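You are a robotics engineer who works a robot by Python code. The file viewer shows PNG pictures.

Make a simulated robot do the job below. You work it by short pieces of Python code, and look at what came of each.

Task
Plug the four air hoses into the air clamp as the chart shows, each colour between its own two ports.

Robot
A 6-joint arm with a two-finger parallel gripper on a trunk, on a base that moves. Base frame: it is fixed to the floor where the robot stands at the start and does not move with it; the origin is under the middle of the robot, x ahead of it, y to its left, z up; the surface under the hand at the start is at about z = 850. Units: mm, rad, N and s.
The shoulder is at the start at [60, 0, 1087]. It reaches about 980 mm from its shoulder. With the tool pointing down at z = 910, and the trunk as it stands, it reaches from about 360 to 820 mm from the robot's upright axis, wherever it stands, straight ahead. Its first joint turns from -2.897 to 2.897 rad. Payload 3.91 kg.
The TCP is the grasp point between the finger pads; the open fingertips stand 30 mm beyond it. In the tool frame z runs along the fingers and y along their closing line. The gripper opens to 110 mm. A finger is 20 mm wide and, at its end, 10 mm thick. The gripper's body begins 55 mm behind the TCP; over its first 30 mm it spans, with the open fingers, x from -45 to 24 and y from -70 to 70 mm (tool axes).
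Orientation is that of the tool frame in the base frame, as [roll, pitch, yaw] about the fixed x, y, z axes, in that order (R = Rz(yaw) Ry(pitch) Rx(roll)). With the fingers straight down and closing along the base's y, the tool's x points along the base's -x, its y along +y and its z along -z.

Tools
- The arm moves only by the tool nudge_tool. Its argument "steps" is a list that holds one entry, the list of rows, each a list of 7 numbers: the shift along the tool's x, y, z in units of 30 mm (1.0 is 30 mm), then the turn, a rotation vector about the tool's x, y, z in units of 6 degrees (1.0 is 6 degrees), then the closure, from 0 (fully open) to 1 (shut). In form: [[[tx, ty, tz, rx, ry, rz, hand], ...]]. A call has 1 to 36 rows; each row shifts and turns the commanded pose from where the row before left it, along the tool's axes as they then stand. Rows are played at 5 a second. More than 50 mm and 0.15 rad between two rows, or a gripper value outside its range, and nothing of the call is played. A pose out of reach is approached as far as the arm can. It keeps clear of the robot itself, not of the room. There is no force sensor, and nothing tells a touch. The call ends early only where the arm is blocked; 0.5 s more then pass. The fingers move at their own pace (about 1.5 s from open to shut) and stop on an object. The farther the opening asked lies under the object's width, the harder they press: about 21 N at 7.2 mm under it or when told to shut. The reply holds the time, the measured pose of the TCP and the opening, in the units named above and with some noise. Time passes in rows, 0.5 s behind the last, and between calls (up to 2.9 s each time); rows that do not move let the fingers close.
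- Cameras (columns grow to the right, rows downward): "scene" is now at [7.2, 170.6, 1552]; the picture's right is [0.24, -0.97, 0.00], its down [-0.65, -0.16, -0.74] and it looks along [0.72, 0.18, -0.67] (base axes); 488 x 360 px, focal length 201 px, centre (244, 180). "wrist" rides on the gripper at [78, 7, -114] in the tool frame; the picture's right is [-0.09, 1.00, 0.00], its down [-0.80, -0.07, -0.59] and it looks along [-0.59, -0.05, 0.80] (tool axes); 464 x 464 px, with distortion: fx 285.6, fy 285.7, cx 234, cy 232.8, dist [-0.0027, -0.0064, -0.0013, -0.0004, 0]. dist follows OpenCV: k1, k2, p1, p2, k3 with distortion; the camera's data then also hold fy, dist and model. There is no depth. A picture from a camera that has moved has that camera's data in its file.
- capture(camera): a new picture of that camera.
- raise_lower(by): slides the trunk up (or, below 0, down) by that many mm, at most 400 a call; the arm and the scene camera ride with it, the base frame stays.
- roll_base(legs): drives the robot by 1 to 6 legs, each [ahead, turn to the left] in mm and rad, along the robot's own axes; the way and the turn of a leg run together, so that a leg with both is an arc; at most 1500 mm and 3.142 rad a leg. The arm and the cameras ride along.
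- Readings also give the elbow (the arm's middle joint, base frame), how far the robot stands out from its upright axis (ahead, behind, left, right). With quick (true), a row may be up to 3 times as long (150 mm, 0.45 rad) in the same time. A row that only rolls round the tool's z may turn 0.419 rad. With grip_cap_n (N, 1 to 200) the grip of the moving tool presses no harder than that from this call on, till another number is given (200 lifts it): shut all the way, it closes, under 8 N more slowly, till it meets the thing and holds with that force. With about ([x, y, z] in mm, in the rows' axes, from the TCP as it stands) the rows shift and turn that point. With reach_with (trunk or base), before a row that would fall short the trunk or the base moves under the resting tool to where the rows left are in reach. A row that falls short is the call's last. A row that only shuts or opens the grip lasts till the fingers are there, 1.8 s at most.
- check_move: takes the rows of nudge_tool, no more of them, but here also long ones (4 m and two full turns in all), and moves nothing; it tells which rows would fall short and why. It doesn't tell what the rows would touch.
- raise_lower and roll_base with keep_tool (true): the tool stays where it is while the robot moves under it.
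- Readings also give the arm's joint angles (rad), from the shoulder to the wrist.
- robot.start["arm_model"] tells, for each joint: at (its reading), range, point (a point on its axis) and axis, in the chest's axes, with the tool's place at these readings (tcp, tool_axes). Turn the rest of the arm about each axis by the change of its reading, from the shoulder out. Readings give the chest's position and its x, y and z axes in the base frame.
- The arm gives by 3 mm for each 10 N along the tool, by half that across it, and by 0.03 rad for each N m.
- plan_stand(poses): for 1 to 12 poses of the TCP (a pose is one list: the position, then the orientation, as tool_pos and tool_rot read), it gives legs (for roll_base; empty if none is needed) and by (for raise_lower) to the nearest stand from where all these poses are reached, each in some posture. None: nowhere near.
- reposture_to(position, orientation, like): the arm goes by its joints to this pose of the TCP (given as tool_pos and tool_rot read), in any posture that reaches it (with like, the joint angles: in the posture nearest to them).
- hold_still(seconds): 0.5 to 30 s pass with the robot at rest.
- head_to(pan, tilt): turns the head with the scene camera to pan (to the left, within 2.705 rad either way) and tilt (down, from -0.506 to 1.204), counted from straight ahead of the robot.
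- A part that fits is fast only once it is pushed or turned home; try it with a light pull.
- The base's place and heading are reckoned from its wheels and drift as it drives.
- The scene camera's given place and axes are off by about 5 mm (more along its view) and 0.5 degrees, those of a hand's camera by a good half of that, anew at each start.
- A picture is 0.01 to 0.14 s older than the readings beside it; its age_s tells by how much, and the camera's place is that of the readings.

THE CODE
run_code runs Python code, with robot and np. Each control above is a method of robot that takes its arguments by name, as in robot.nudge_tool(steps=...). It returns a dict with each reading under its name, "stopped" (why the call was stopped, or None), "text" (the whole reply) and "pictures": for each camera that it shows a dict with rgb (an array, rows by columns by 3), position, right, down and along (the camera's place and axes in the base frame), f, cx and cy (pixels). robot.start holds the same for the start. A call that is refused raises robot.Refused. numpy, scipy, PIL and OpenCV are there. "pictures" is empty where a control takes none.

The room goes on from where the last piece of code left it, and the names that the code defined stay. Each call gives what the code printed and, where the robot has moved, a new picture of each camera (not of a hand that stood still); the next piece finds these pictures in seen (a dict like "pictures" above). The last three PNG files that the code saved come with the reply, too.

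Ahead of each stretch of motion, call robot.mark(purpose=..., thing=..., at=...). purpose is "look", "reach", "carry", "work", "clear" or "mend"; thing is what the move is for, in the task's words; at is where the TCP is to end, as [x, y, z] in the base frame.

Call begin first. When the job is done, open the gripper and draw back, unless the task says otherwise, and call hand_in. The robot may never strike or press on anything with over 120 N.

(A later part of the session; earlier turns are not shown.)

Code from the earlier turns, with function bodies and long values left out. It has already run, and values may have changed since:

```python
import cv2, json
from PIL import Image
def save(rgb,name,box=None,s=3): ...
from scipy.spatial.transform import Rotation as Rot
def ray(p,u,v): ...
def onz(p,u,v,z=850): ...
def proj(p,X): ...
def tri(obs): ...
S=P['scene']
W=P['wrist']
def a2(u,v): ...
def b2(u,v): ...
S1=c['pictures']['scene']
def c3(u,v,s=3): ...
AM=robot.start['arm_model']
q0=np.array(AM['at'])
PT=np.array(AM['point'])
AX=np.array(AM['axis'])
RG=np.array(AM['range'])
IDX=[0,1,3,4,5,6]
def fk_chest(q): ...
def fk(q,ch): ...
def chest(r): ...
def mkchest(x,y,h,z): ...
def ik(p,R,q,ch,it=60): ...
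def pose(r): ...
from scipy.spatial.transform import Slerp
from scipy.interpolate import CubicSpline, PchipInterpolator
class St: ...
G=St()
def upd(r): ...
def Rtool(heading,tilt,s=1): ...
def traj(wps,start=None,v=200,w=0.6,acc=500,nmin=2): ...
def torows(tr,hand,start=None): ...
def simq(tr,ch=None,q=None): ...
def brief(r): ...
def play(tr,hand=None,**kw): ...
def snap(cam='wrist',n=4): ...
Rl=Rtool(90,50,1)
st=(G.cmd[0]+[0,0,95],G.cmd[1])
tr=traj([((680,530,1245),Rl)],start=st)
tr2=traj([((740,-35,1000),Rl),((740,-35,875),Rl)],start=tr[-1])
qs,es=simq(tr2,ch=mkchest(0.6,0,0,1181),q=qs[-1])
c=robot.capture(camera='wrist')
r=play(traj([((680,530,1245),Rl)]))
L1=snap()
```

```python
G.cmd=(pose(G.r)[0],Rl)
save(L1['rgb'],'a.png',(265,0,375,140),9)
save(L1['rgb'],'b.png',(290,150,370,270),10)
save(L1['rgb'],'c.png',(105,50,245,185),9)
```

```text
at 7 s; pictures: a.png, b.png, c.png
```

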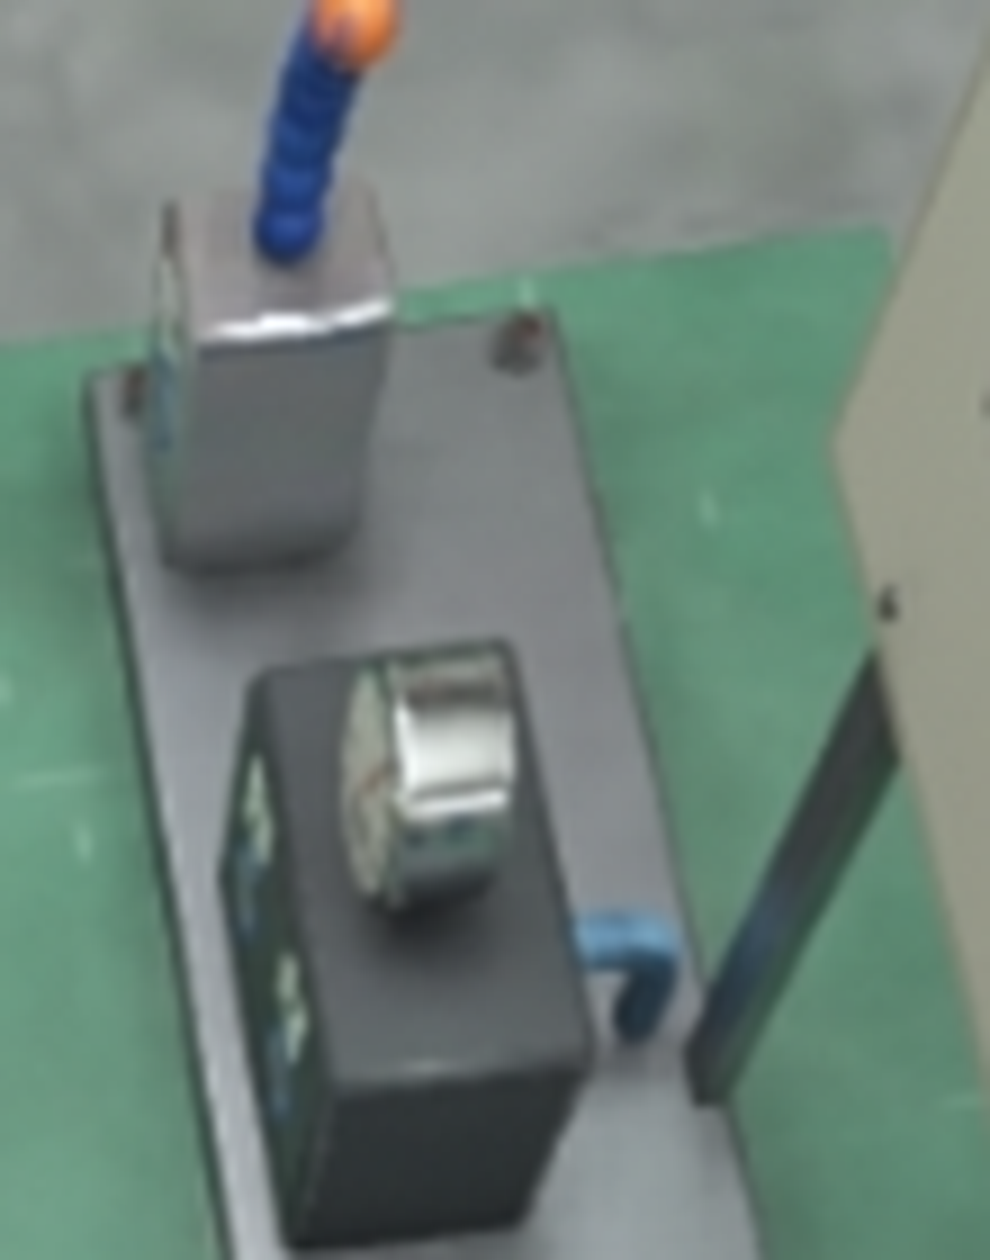

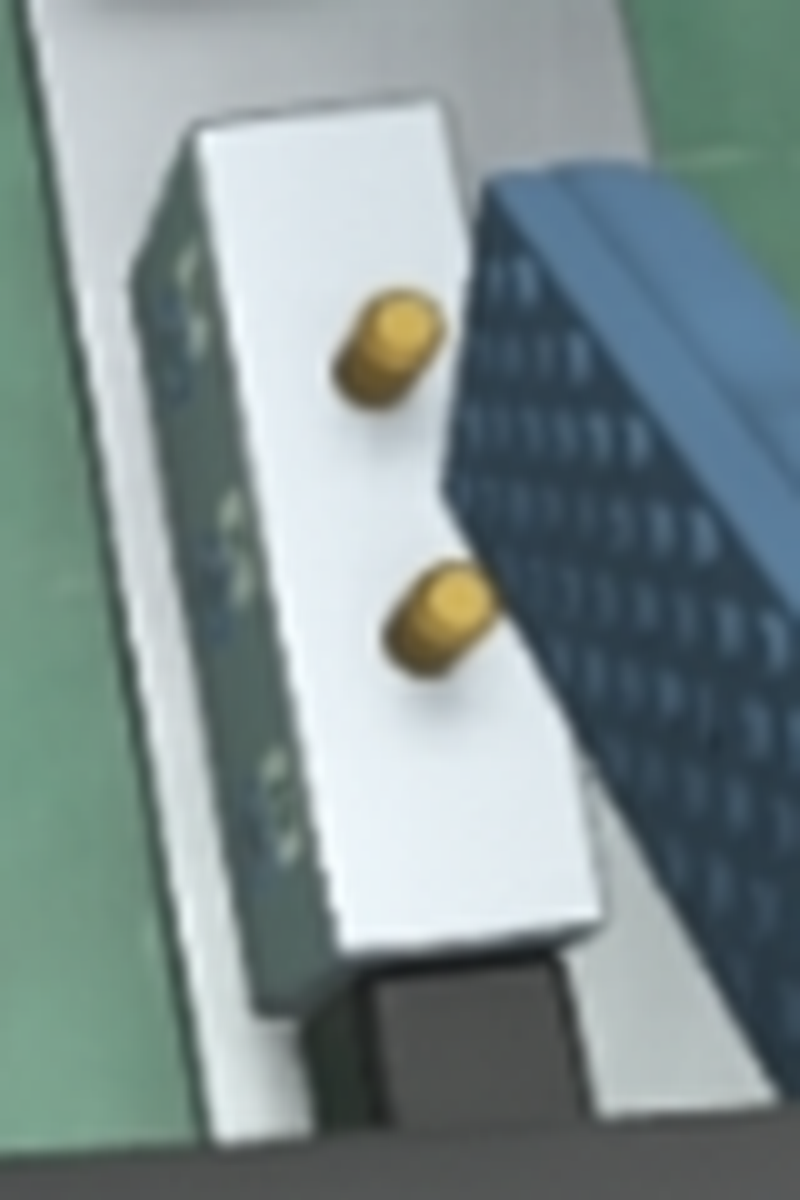

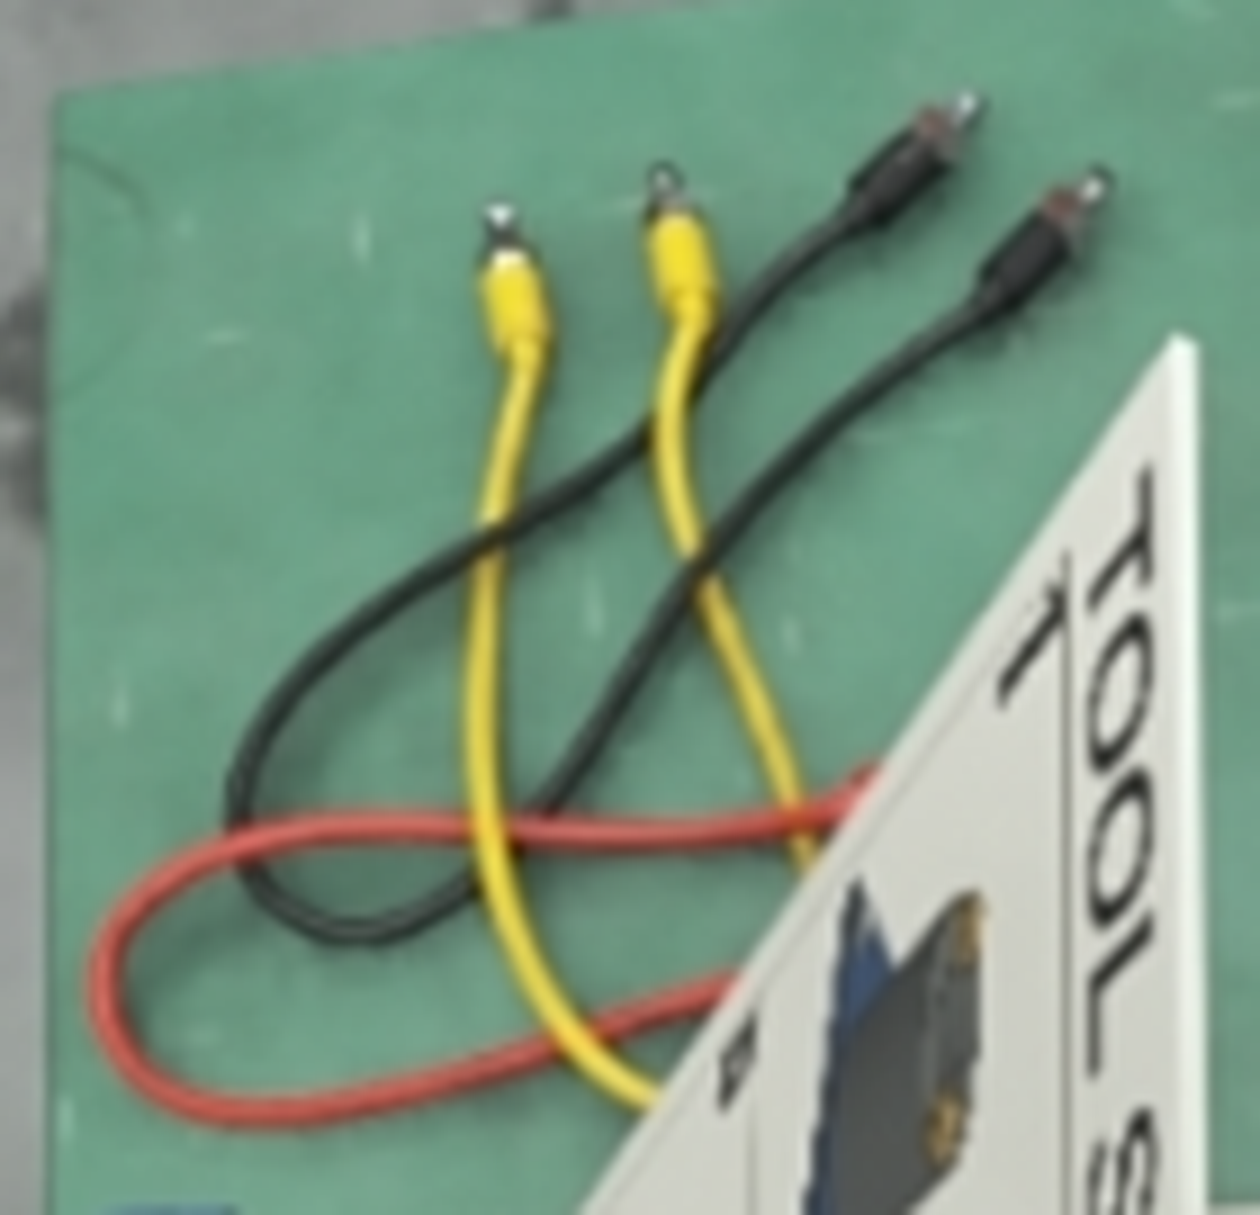

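```python
def cv(box,s): return lambda u,v:(box[0]+(u+.5)/s-.5,box[1]+(v+.5)/s-.5)
A=cv((265,0),9);B=cv((290,150),10);Cc=cv((105,50),9);F=cv((0,0),3.4)
for n,uv,z in [('plateFL',A(88,378),858),('plateBL',A(555,312),858),('plateF',B(215,1140),858),('supFRb',A(165,565),858),('supBRb',A(355,545),858),
  ('regFRb',A(288,1248),858),('regBRb',A(520,1222),858),('regFLb',A(222,872),858),('valFLb',B(132,280),858),('valFRb',B(255,1015),858),('post',A(705,1100),850),
  ('footBL',F(903,626),853),('footB',F(912,900),853),('cardFL',F(573,632),853),('tabFL',F(379,206),850),('tabBL',F(1235,87),850),('tabF',F(375,640),850),
  ('y1',Cc(515,305),857),('y1tip',Cc(498,205),857),('y2',Cc(682,262),857),('y2tip',Cc(660,165),857),('k1',Cc(897,175),857),('k1tip',Cc(978,92),857),('k2',Cc(1022,260),857),('k2tip',Cc(1108,175),857)]:
    print(n,onz(L1,*uv,z=z))
def onx(p,u,v,x):
    o,d=ray(p,u,v); return o+d*(x-o[0])/d[0]
def ony(p,u,v,y):
    o,d=ray(p,u,v); return o+d*(y-o[1])/d[1]
print('card TL',tri([(S,*a2(590,385)),(S1,*c3(920,381)),(L1,*F(800,298))]))
print('chart BL',F(1215,170),ony(L1,*F(1215,170),950))
vb=onz(L1,*B(255,1015),z=858); print('valve top',ony(L1,*B(338,950),vb[1]),ony(L1,*B(603,915),vb[1]))
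vb=onz(L1,*B(132,280),z=858); print('valve top',ony(L1,*B(196,130),vb[1]))
vb=onz(L1,*A(288,1248),z=858); print('reg top',ony(L1,*A(335,1090),vb[1]))
vb=onz(L1,*A(165,565),z=858); print('sup top',ony(L1,*A(198,335),vb[1]))
```

```text
plateFL [ 769.11 1048.96  858.  ]
plateBL [ 883.47 1053.72  858.  ]
plateF [788.94 553.79 858.  ]
supFRb [782.18 991.52 858.  ]
supBRb [827.52 991.56 858.  ]
regFRb [790.91 806.31 858.  ]
regBRb [842.21 807.49 858.  ]
regFLb [786.62 904.7  858.  ]
valFLb [793.34 720.71 858.  ]
valFRb [798.81 575.9  858.  ]
post [889.71 838.8  850.  ]
footBL [720.66 716.48 853.  ]
footB [712.07 558.3  853.  ]
cardFL [527.05 730.07 853.  ]
tabFL [ 392.66 1055.89  850.  ]
tabBL [ 969.63 1076.46  850.  ]
tabF [404.68 737.05 850.  ]
y1 [514.99 970.73 857.  ]
y1tip [ 510.65 1000.57  857.  ]
y2 [556.54 978.08 857.  ]
y2tip [ 551.44 1007.25  857.  ]
k1 [610.24 996.79 857.  ]
k1tip [ 631.17 1018.74  857.  ]
k2 [639.75 968.37 857.  ]
k2tip [661.84 990.25 857.  ]
card TL (array([ 678.76,  723.56, 1112.74]), [array([-0.1,  0. ]), array([0.2, 0.3]), array([-0.3, -1.5])])
chart BL (357.0, 49.64705882352941) [914.56 950.   913.44]
valve top [799.81 575.9  918.37] [837.36 575.9  932.26]
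valve top [794.44 720.71 919.19]
reg top [792.3  806.31 915.09]
sup top [783.57 991.52 919.55]
at 7 s; pictures: none, as the robot has not moved
```

```python
robot.mark(purpose="look",thing="room at the table's edge",at=[675,531,1246])
r=upd(robot.head_to(pan=0.1,tilt=0.93))
S2=snap('scene'); print({a:b for a,b in S2.items() if a!='rgb'})
save(S2['rgb'],'a.png',None,3)
save(G.pics[0]['rgb'],'c.png',(150,150,300,280),7)
```

```text
{'position': array([  -0.6,  157.8, 1628.4]), 'right': array([ 0.1 , -0.99,  0.  ]), 'down': array([-0.8 , -0.08, -0.6 ]), 'along': array([ 0.59,  0.06, -0.8 ]), 'f': 200.6, 'cx': 244.0, 'cy': 180.0, 'age_s': 0.031, 'tool': (array([ 675.6,  531.1, 1245.7]), array([[ 0.  ,  1.  ,  0.  ],
       [ 0.64, -0.  ,  0.77],
       [ 0.77, -0.  , -0.64]])), 'width': 109.8, 'q': [-0.545, 0.955, 0.0, 0.721, 0.833, 1.093, 1.861], 'cmd': (array([ 675.3,  531.5, 1245.8]), array([[ 0.  ,  1.  ,  0.  ],
       [ 0.64, -0.  ,  0.77],
       [ 0.77,  0.  , -0.64]])), 'id': 1}
at 9 s; pictures: scene, wrist, a.png, c.png
```

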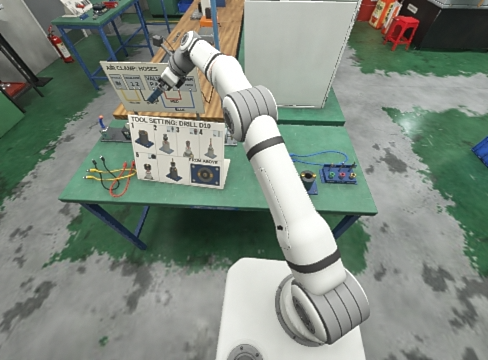

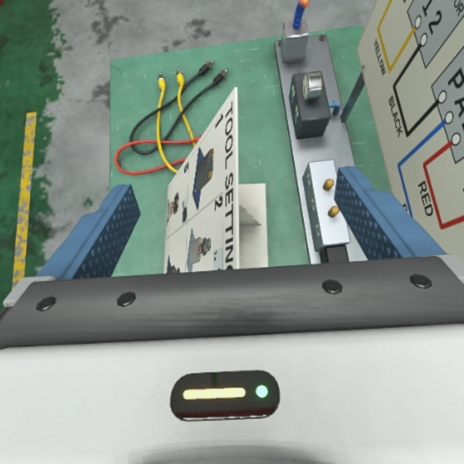

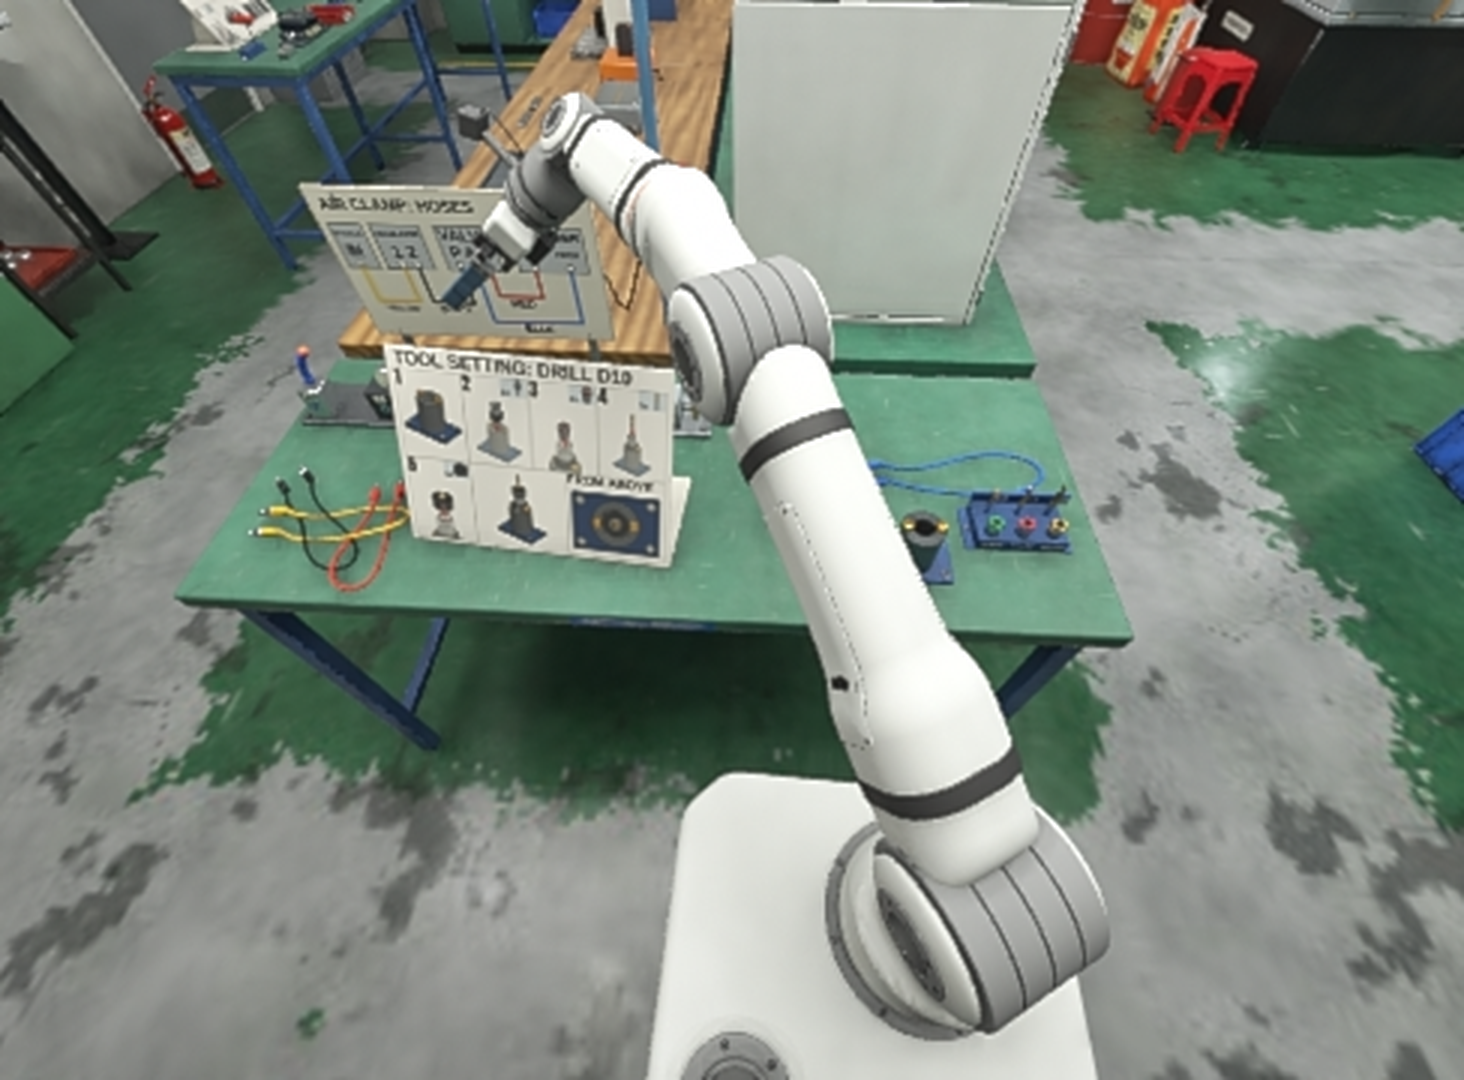

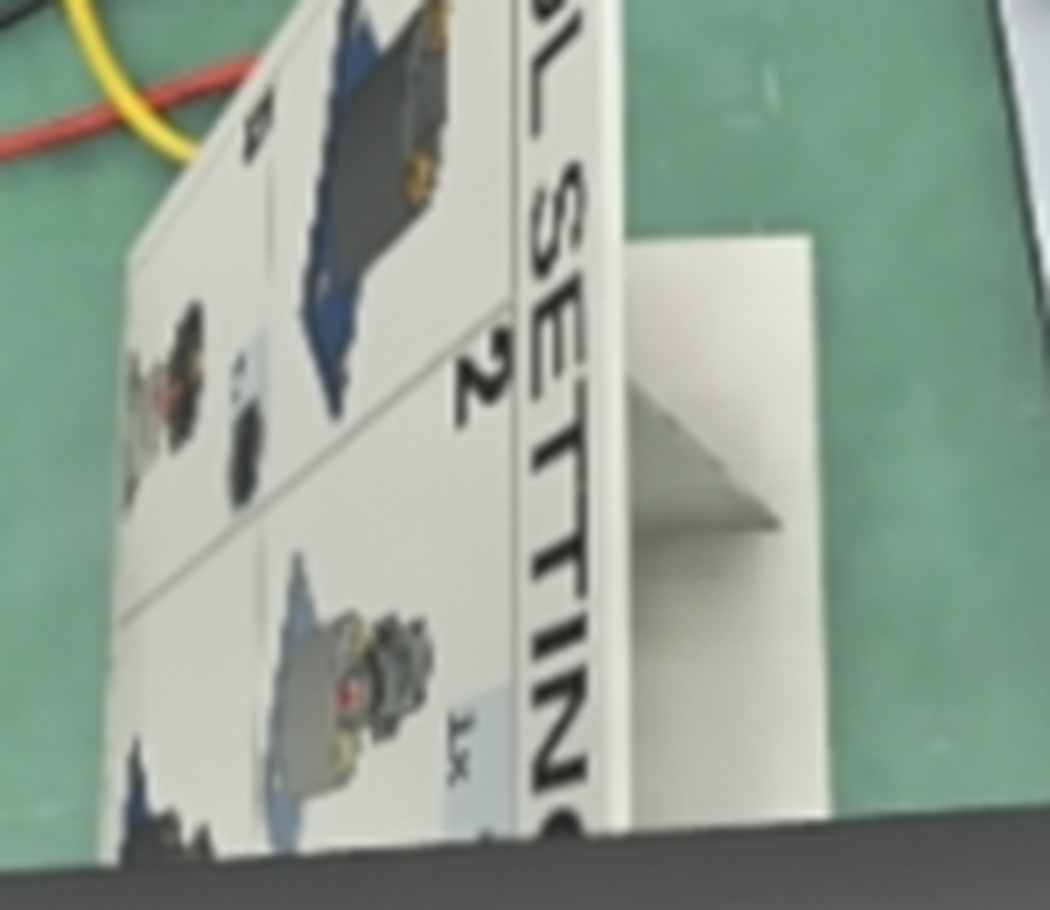

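```python
def drawpts(p,pts,name,box=None,s=6,col=(255,0,0),lines=()):
    box=box or (0,0,p['rgb'].shape[1],p['rgb'].shape[0])
    im=np.array(Image.fromarray(p['rgb']).crop(box).resize((int((box[2]-box[0])*s),int((box[3]-box[1])*s)),Image.BICUBIC))
    f=lambda X:((np.atleast_2d(proj(p,X))-box[:2]+.5)*s-.5)
    if len(pts):
      for u,v in f(pts): cv2.circle(im,(int(round(u)),int(round(v))),3,col,-1)
    for L in lines:
        cv2.polylines(im,[np.round(f(L)*8).astype(np.int32)],False,col,1,cv2.LINE_AA,3)
    Image.fromarray(im).save(name)
def boxlines(lo,hi,T):
    p,R=T; c=lambda i,j,k:p+R@np.array([(lo,hi)[i][0],(lo,hi)[j][1],(lo,hi)[k][2]],float)
    return [np.array([c(0,0,k),c(1,0,k),c(1,1,k),c(0,1,k),c(0,0,k)]) for k in (0,1)]+[np.array([c(i,j,0),c(i,j,1)]) for i in (0,1) for j in (0,1)]
for z in (360,600,800,850,900,950):
    print(z,'S',onz(S,252,314,z-91),'S1',onz(S1,303,342,z-91),'S2',onz(S2,*c3(730,774),z),onz(S2,*c3(850,787),z),'flange',onz(S2,*c3(826,900),z),'mast',onz(S2,*c3(738,1030),z))
T=S2['tool']
Ls=boxlines((-45,-70,-85),(24,70,-55),T)
drawpts(S2,[T[0]+T[1]@np.array(x) for x in [(78,7,-114),(0,0,0),(0,0,-205),(0,-55,30),(0,55,30)]],'a.png',(135,20,225,110),13,lines=Ls)
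T=pose(robot.start)
drawpts(S,[T[0]+T[1]@np.array(x) for x in [(78,7,-114),(0,0,0),(0,0,-205),(0,-55,30),(0,55,30)]],'b.png',(325,0,455,150),8,lines=boxlines((-45,-70,-85),(24,70,-55),T))
```

```text
360 S [328.48 204.5  269.  ] S1 [321.16 196.46 269.  ] S2 [348.23 199.13 360.  ] [347.35 -43.98 360.  ] flange [145.17   2.37 360.  ] mast [-53.84 144.08 360.  ]
600 S [268.38 198.16 509.  ] S1 [256.05 200.79 509.  ] S2 [282.23 191.31 600.  ] [281.51  -5.8  600.  ] flange [117.59  31.78 600.  ] mast [-43.76 146.68 600.  ]
800 S [218.3  192.87 709.  ] S1 [201.8 204.4 709. ] S2 [227.22 184.79 800.  ] [226.65  26.02 800.  ] flange [ 94.6   56.29 800.  ] mast [-35.37 148.84 800.  ]
850 S [205.78 191.55 759.  ] S1 [188.24 205.31 759.  ] S2 [213.47 183.16 850.  ] [212.93  33.97 850.  ] flange [ 88.86  62.42 850.  ] mast [-33.27 149.38 850.  ]
900 S [193.26 190.23 809.  ] S1 [174.68 206.21 809.  ] S2 [199.72 181.54 900.  ] [199.22  41.92 900.  ] flange [ 83.11  68.54 900.  ] mast [-31.17 149.92 900.  ]
950 S [180.74 188.91 859.  ] S1 [161.11 207.11 859.  ] S2 [185.97 179.91 950.  ] [185.5   49.88 950.  ] flange [ 77.36  74.67 950.  ] mast [-29.07 150.46 950.  ]
at 9 s; pictures: a.png, b.png
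```

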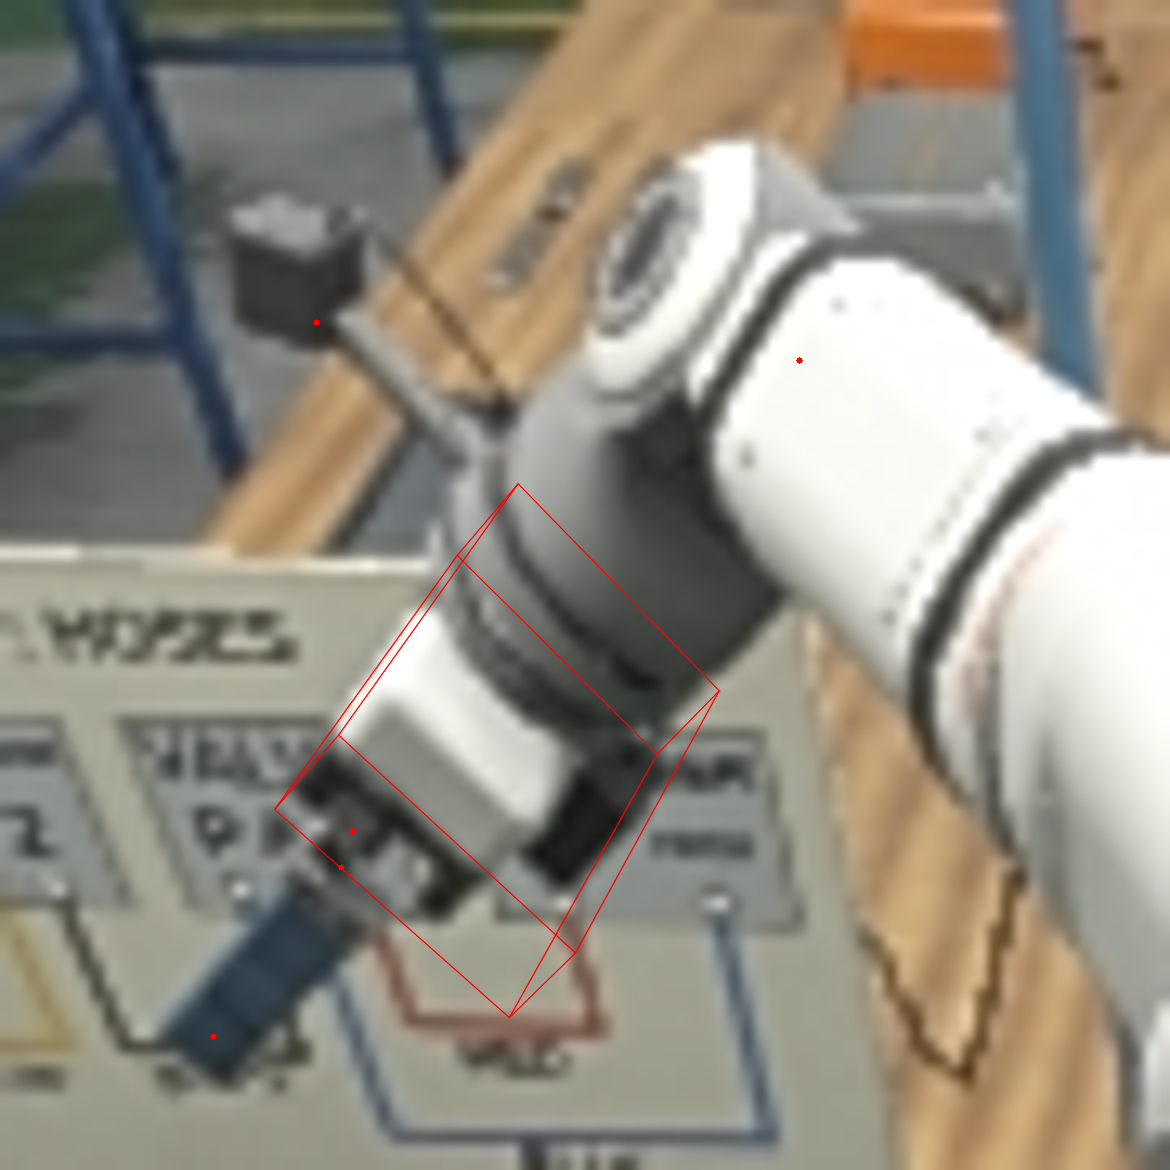

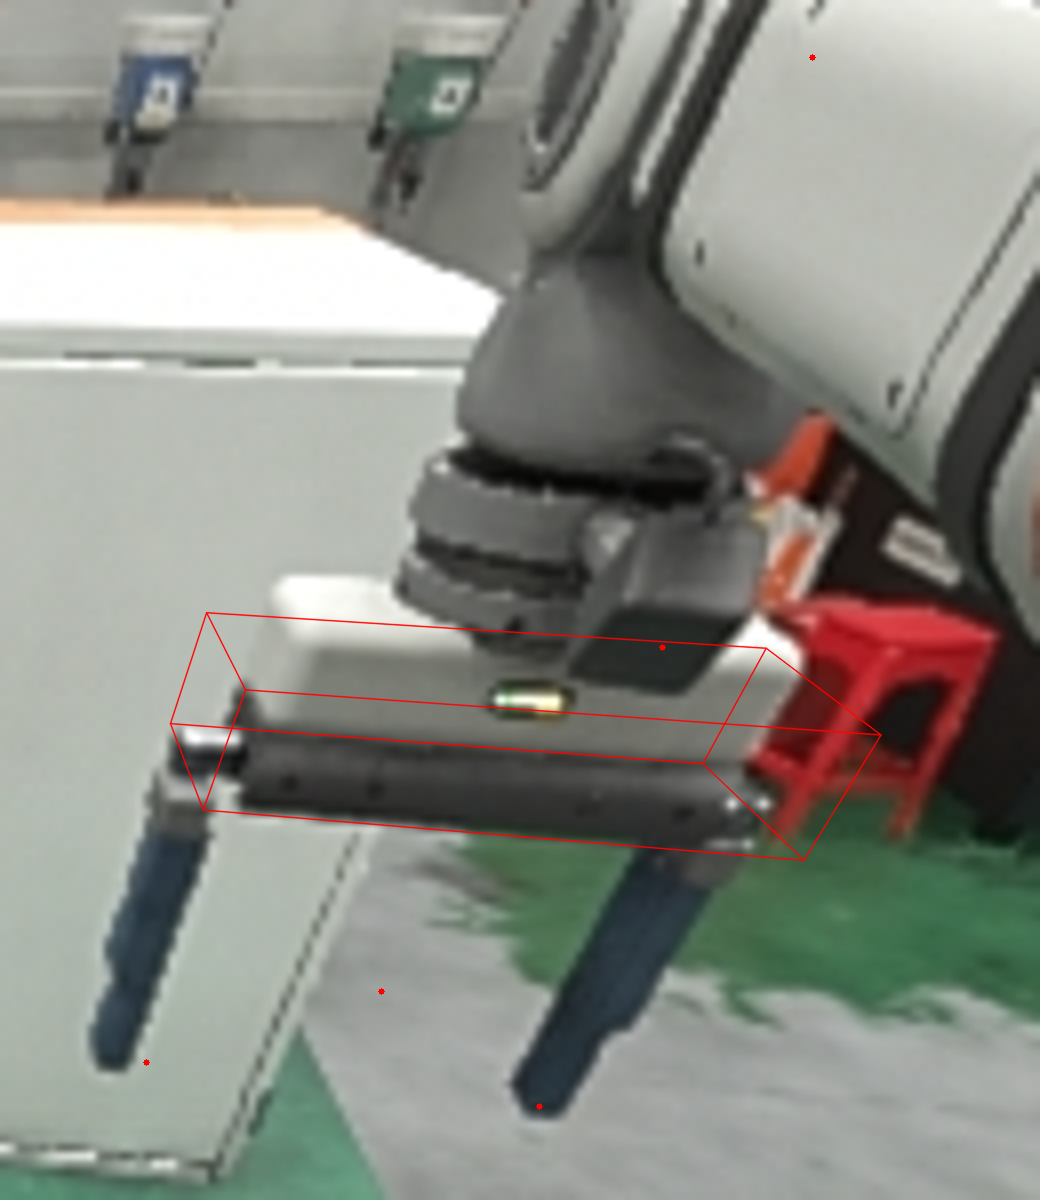

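```python
def drive_path(legs,x=0.5,y=1.1,h=-0.005):
    out=[]
    for a,t in legs:
        for i in range(20):
            x+=a/20*np.cos(h+t/40); y+=a/20*np.sin(h+t/40); h+=t/20; out.append((x,y,h))
    return out
legs=[[60,1.5],[325,0],[175,-1.455]]
q=np.array(G.r['joint angles'])
for i,(x,y,h) in enumerate(drive_path(legs)):
    q,e=ik(*G.cmd,q,mkchest(x,y,h,1177.4))
    cs=np.array([[195,170],[165,205],[195,-170],[165,-205],[-200,-205]])@np.array([[np.cos(h),np.sin(h)],[-np.sin(h),np.cos(h)]])+[x,y]
    if i%5==4: print(round(x),round(y),round(h,2),q,round(e,1),'deck gap',round((428-0.036*cs[:,1]-cs[:,0]).min()))
```

```text
15 4 0.37 [-0.15  0.86  0.    0.9   0.87  1.05  1.77] 0.0 deck gap 173
28 12 0.74 [0.25 0.81 0.   1.   0.9  1.05 1.71] 0.0 deck gap 141
37 24 1.12 [0.67 0.8  0.   1.02 0.9  1.07 1.67] 0.0 deck gap 132
41 38 1.49 [1.08 0.82 0.   0.97 0.9  1.11 1.66] 0.0 deck gap 164
47 119 1.49 [1.19 0.71 0.   1.17 0.93 1.14 1.51] 0.0 deck gap 155
53 200 1.49 [1.31 0.64 0.   1.3  0.94 1.2  1.39] 0.0 deck gap 146
59 281 1.49 [1.44 0.6  0.   1.37 0.93 1.28 1.29] 0.0 deck gap 137
65 362 1.49 [1.57 0.59 0.   1.39 0.89 1.37 1.21] 0.0 deck gap 127
76 404 1.13 [1.28 0.52 0.   1.51 0.88 1.39 1.13] 0.0 deck gap 79
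102 440 0.77 [0.97 0.43 0.   1.66 0.87 1.39 1.05] 0.0 deck gap 51
138 464 0.4 [0.63 0.32 0.   1.82 0.87 1.37 0.99] 0.0 deck gap 30
180 473 0.04 [0.27 0.22 0.   1.97 0.87 1.34 0.96] 0.0 deck gap 35
at 9 s; pictures: none, as the robot has not moved
```

```python
legs=[[55,1.5],[345,0],[155,-1.455]]
print(drive_path(legs)[-1])
robot.mark(purpose="reach",thing="stand in front of the air clamp and hoses",at=[675,531,1246])
r=upd(robot.roll_base(legs=legs,keep_tool=True)); print(r['text'])
G.cmd=pose(r)
L2=snap(); S3=snap('scene')
save(S3['rgb'],'a.png',None,3); save(L2['rgb'],'b.png',(0,0,464,280),3.4)
```

```text
(np.float64(165.36384091164996), np.float64(477.4059636691271), 0.039999999999999064)
time_s: 40.6
tool_pos: [674.9, 525.5, 1246.1]
tool_rot: [-3.136, -0.875, 1.557]
width: 109.8
joint angles: [0.236, 0.258, 0.0, 1.911, 0.895, 1.318, 1.0]
elbow: [353.5, 428.3, 1553.6]
trunk travel left (down, up): [-604.0, 6.0]
robot x, y, heading: [157.4, 449.5, 0.055]
stands out: [593.0, 260.0, 263.0, 263.0]
chest position: [157.8, 450.2, 1178.0]
chest axes: [[0.9986, 0.053, -0.0004], [-0.053, 0.9986, 0.0001], [0.0004, 0.0, 1.0]]
head pan, tilt: [0.101, 0.93]
at 41 s; pictures: scene, wrist, a.png, b.png
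```

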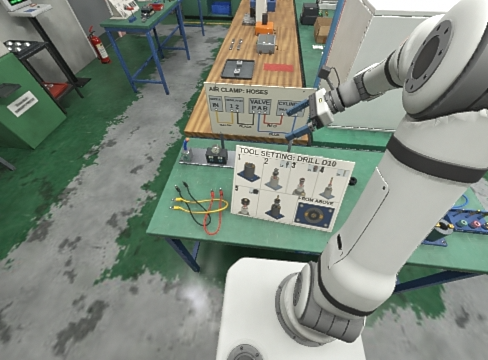

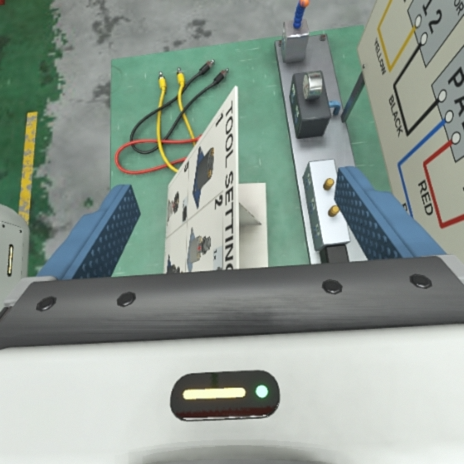

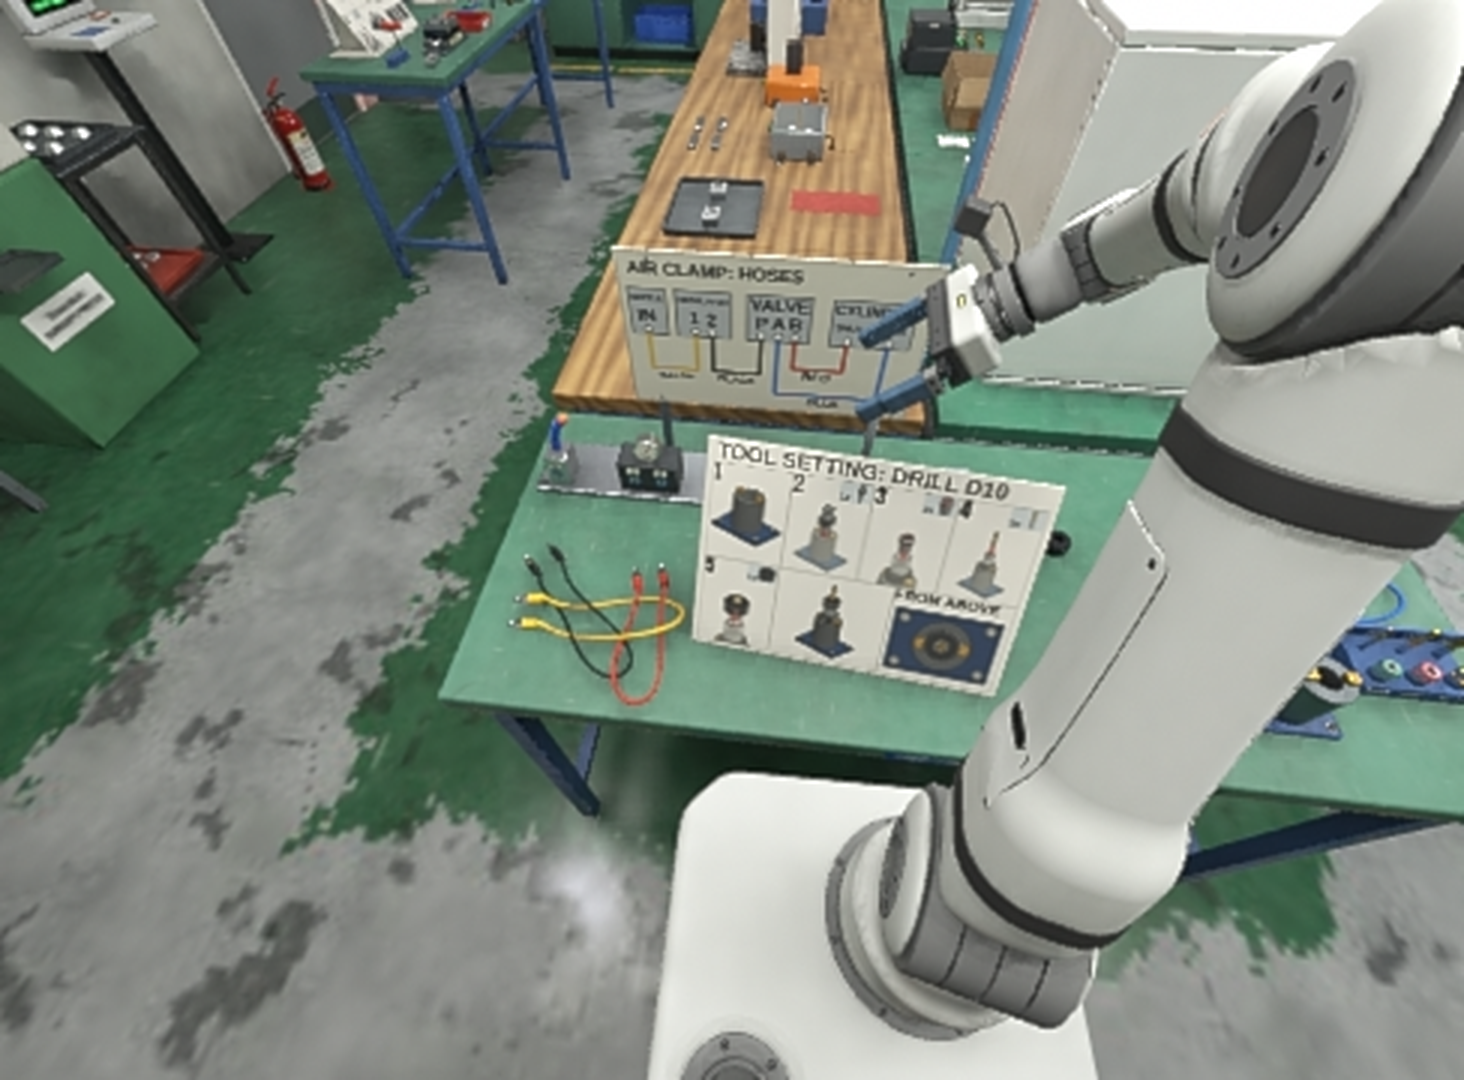

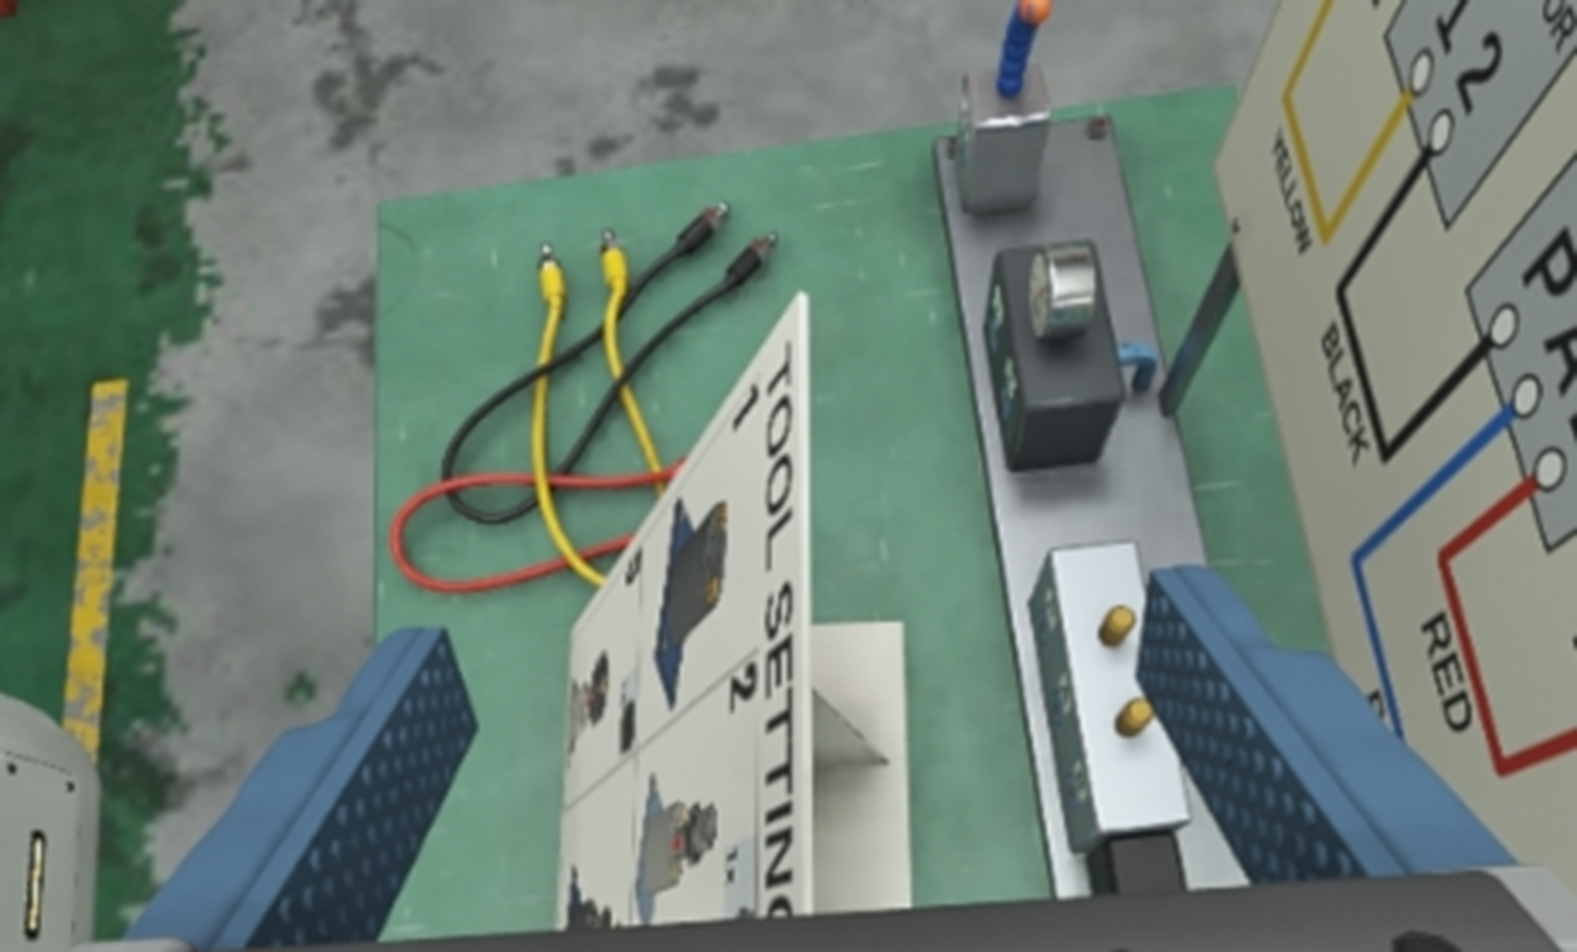

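```python
def Rp(psi,beta,gamma=0):
    """plug points to heading psi (tool -x); beta>0: top of the tool leans toward the plug's tip; gamma>0: top leans to the plug's left"""
    R=Rtool(psi,-beta,-1); f=np.array([np.cos(np.radians(psi)),np.sin(np.radians(psi)),0])
    return Rot.from_rotvec(-f*np.radians(gamma)).as_matrix()@R
save(S3['rgb'],'c.png',(195,75,325,145),11)
tr=traj([((760,320,1190),Rp(10,12))])
qs,es=simq(tr); print(qs[::3],es.max())
tr2=traj([((745,-30,1010),Rp(90,5)),((745,-30,875),Rp(90,5))],start=tr[-1]); qs,es=simq(tr2,q=qs[-1]); print(qs[::3],es.max())
robot.mark(purpose="reach",thing="blue hose",at=[745,-30,1010])
r=play(tr)
L3=snap(); save(L3['rgb'],'a.png',(0,0,464,280),3.4)
```

```text
[[ 0.24  0.26  0.    1.9   0.88  1.33  0.98]
 [ 0.26  0.36  0.    1.74  0.7   1.45  0.78]
 [ 0.26  0.45  0.    1.59  0.5   1.54  0.54]
 [ 0.26  0.51  0.    1.47  0.31  1.58  0.28]
 [ 0.26  0.55  0.    1.41  0.12  1.54  0.  ]
 [ 0.26  0.55  0.    1.41 -0.04  1.42 -0.27]] 0.046197531366074754
[[ 0.28  0.55  0.    1.41 -0.09  1.37 -0.4 ]
 [ 0.44  0.62  0.    1.33 -0.13  1.33 -0.81]
 [ 0.61  0.74  0.    1.2  -0.15  1.26 -1.29]
 [ 0.72  0.88  0.    1.08 -0.13  1.17 -1.76]
 [ 0.77  1.    0.    1.04 -0.09  1.05 -2.18]
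 [ 0.78  1.16  0.    1.04 -0.08  0.89 -2.24]] 0.006222946979115854
t 44.5 pos [ 760.6  320.7 1191.2] w 109.8 stopped None | meas-cmd [0.6 0.7 1.2] [ 0.1  -0.07 -0.13] | q [0.264, 0.557, 0.0, 1.407, -0.079, 1.37, -0.363] chest [157.5, 450.4, 1178.0]
at 45 s; pictures: scene, wrist, c.png, a.png
```

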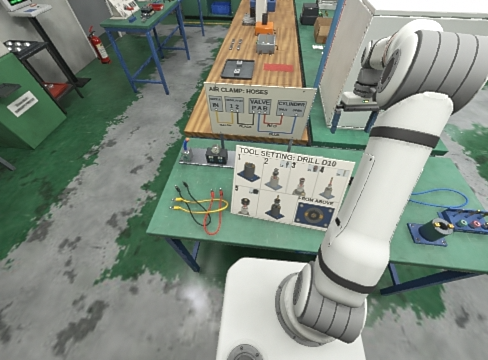

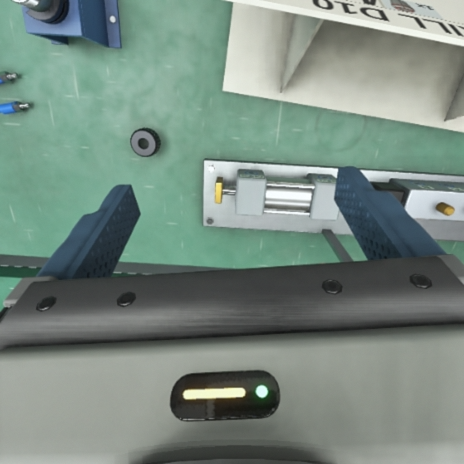

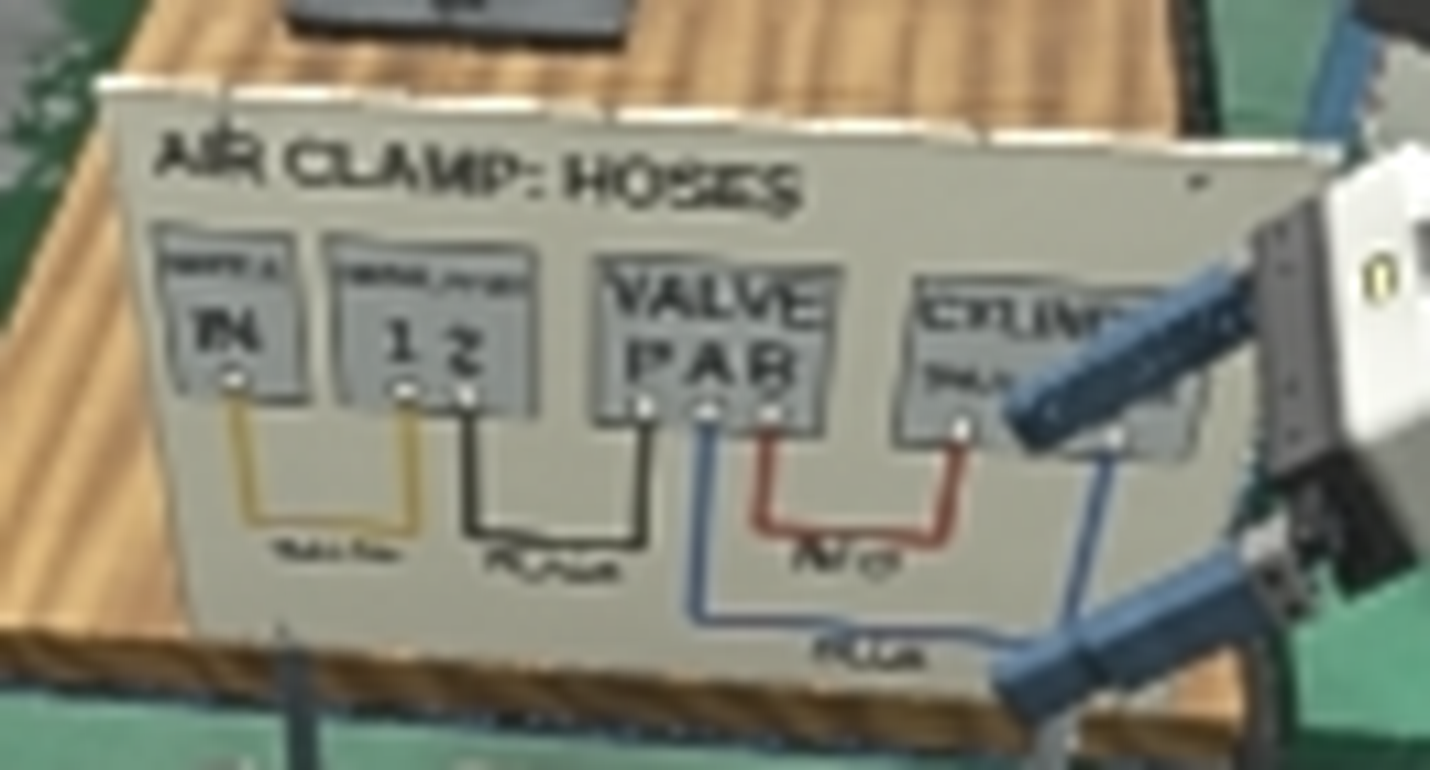

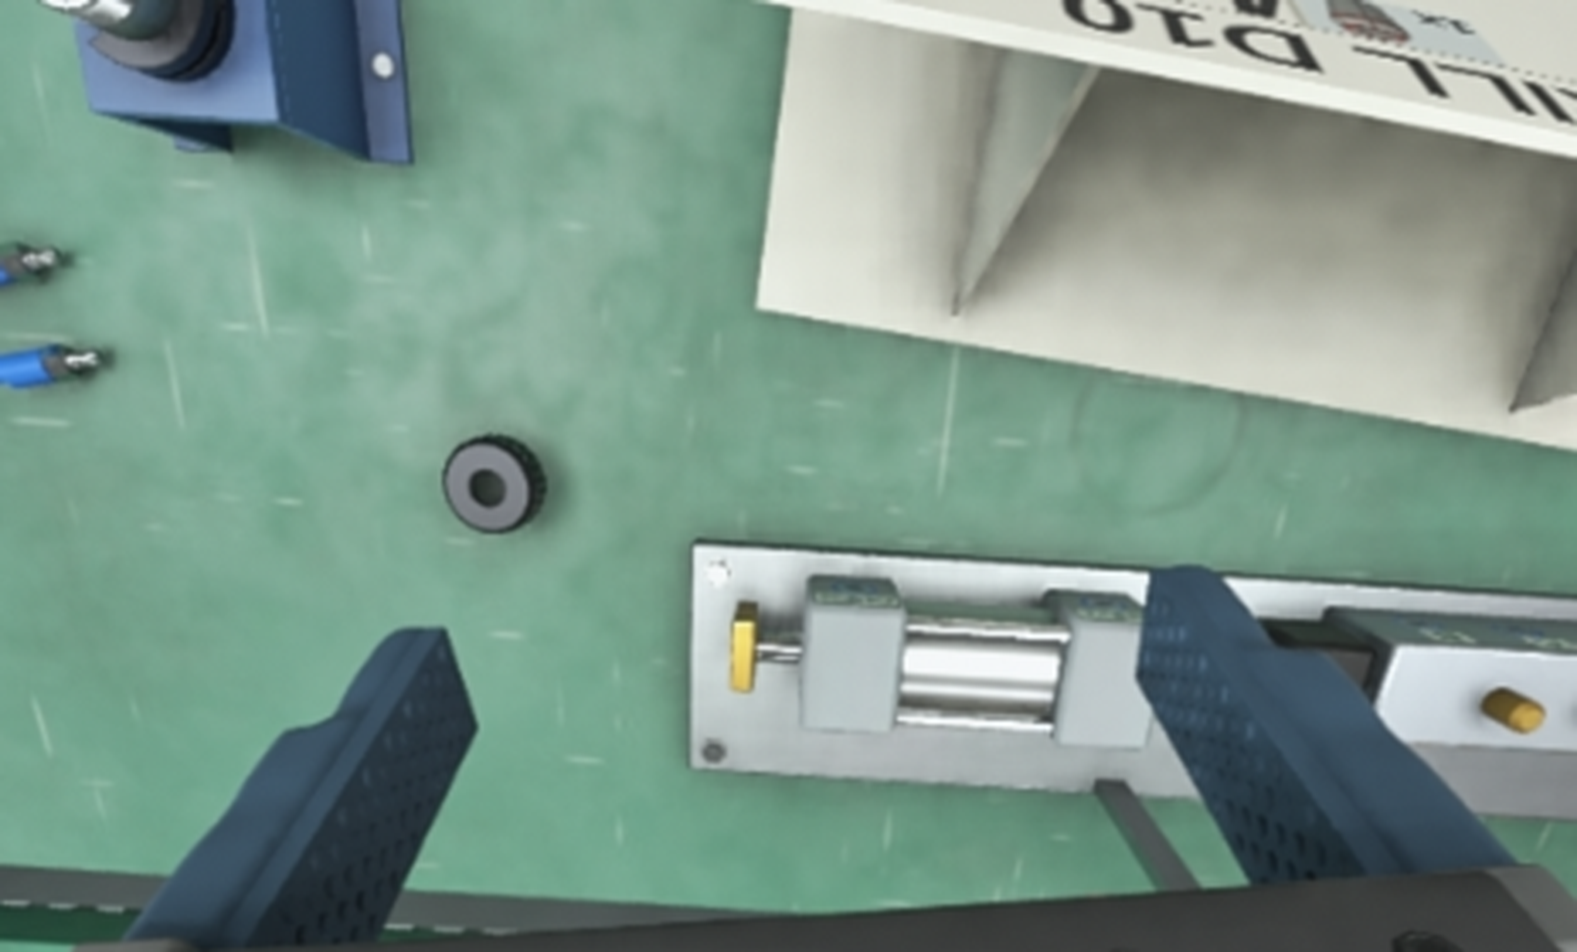

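```python
S4=snap('scene')
for n,uv,z in [('footBR',F(757,309),853),('footB',F(1570,450),853),('footR',F(790,10),853),('rib1',F(957,315),853),('rib1b',F(997,52),853),('rib2',F(1514,411),853),('plateFR',F(694,545),858),('plateBR',F(692,768),858),('plateF',F(1560,597),858),
  ('cap1R',F(810,576),858),('cap1L',F(893,579),858),('cap2R',F(1047,590),858),('valFR',F(1328,608),858),('nut',F(490,486),865),('b1tip',F(110,358),857),('b2tip',F(68,258),857),('post',F(1108,783),852),('standB',F(411,163),852)]:
    print(n,onz(L3,*uv,z=z))
print('footBR',tri([(L3,*F(757,309)),(W,1148/3,488/3)]))
rb=onz(L3,*F(957,315),z=853)
for uv in [(1098,68),(1030,190)]:
    o,d=ray(L3,*F(*uv)); n=np.array([0.05,1,0]); print('rib edge',o+d*np.dot(rb-o,n)/np.dot(d,n))
for uv in [(760,0),(1570,157),(1570,130),(850,0)]:
    print('top',onz(L3,*F(*uv),z=1110))
print('card TR',tri([(S3,*c3(1065,487)),(S2,*c3(675,362)),(S,*a2(1148,472))]))
print('card TL',tri([(S3,*c3(708,436)),(S2,*c3(385,345)),(S,*a2(590,385)),(L2,*F(800,293))]))
print('card FL',onz(S3,*c3(692,640)),'FR',onz(S3,*c3(997,697)))
save(L3['rgb'],'a.png',(195,150,345,235),10)
save(L3['rgb'],'b.png',(375,160,464,235),12)
save(S4['rgb'],'c.png',(195,75,325,145),11)
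```

```text
footBR [695.89 291.61 853.  ]
footB [719.74 659.78 853.  ]
footR [591.74 296.99 853.  ]
rib1 [690.66 377.15 853.  ]
rib1b [598.07 378.43 853.  ]
rib2 [706.26 628.34 853.  ]
plateFR [796.92 269.52 858.  ]
plateBR [910.2  273.39 858.  ]
plateF [783.64 678.56 858.  ]
cap1R [806.32 324.76 858.  ]
cap1L [804.15 363.9  858.  ]
cap2R [802.65 437.02 858.  ]
valFR [798.9  571.28 858.  ]
nut [777.81 177.53 865.  ]
b1tip [739.53  10.04 857.  ]
b2tip [701.45  -0.19 857.  ]
post [900.73 489.91 852.  ]
standB [654.64 146.58 852.  ]
footBR (array([695.17, 292.69, 858.95]), [array([ 0.6, -0.6]), array([-0.4,  0.4])])
rib edge [ 641.47  379.61 1032.39]
rib edge [659.28 378.72 971.79]
top [ 655.03  303.21 1110.  ]
top [ 664.71  450.11 1110.  ]
top [ 660.72  448.47 1110.  ]
top [ 653.73  318.57 1110.  ]
card TR (array([ 660.8 ,  303.88, 1117.8 ]), [array([ 0.5, -1.1]), array([-0.2,  1.5]), array([-0. , -0.5])])
card TL (array([ 679.63,  722.29, 1110.99]), [array([-0.1,  0.4]), array([ 0. , -0.5]), array([0.4, 0.3]), array([-0.4, -1.7])])
card FL [535.06 727.94 850.  ] FR [514.16 304.08 850.  ]
at 45 s; pictures: a.png, b.png, c.png
```

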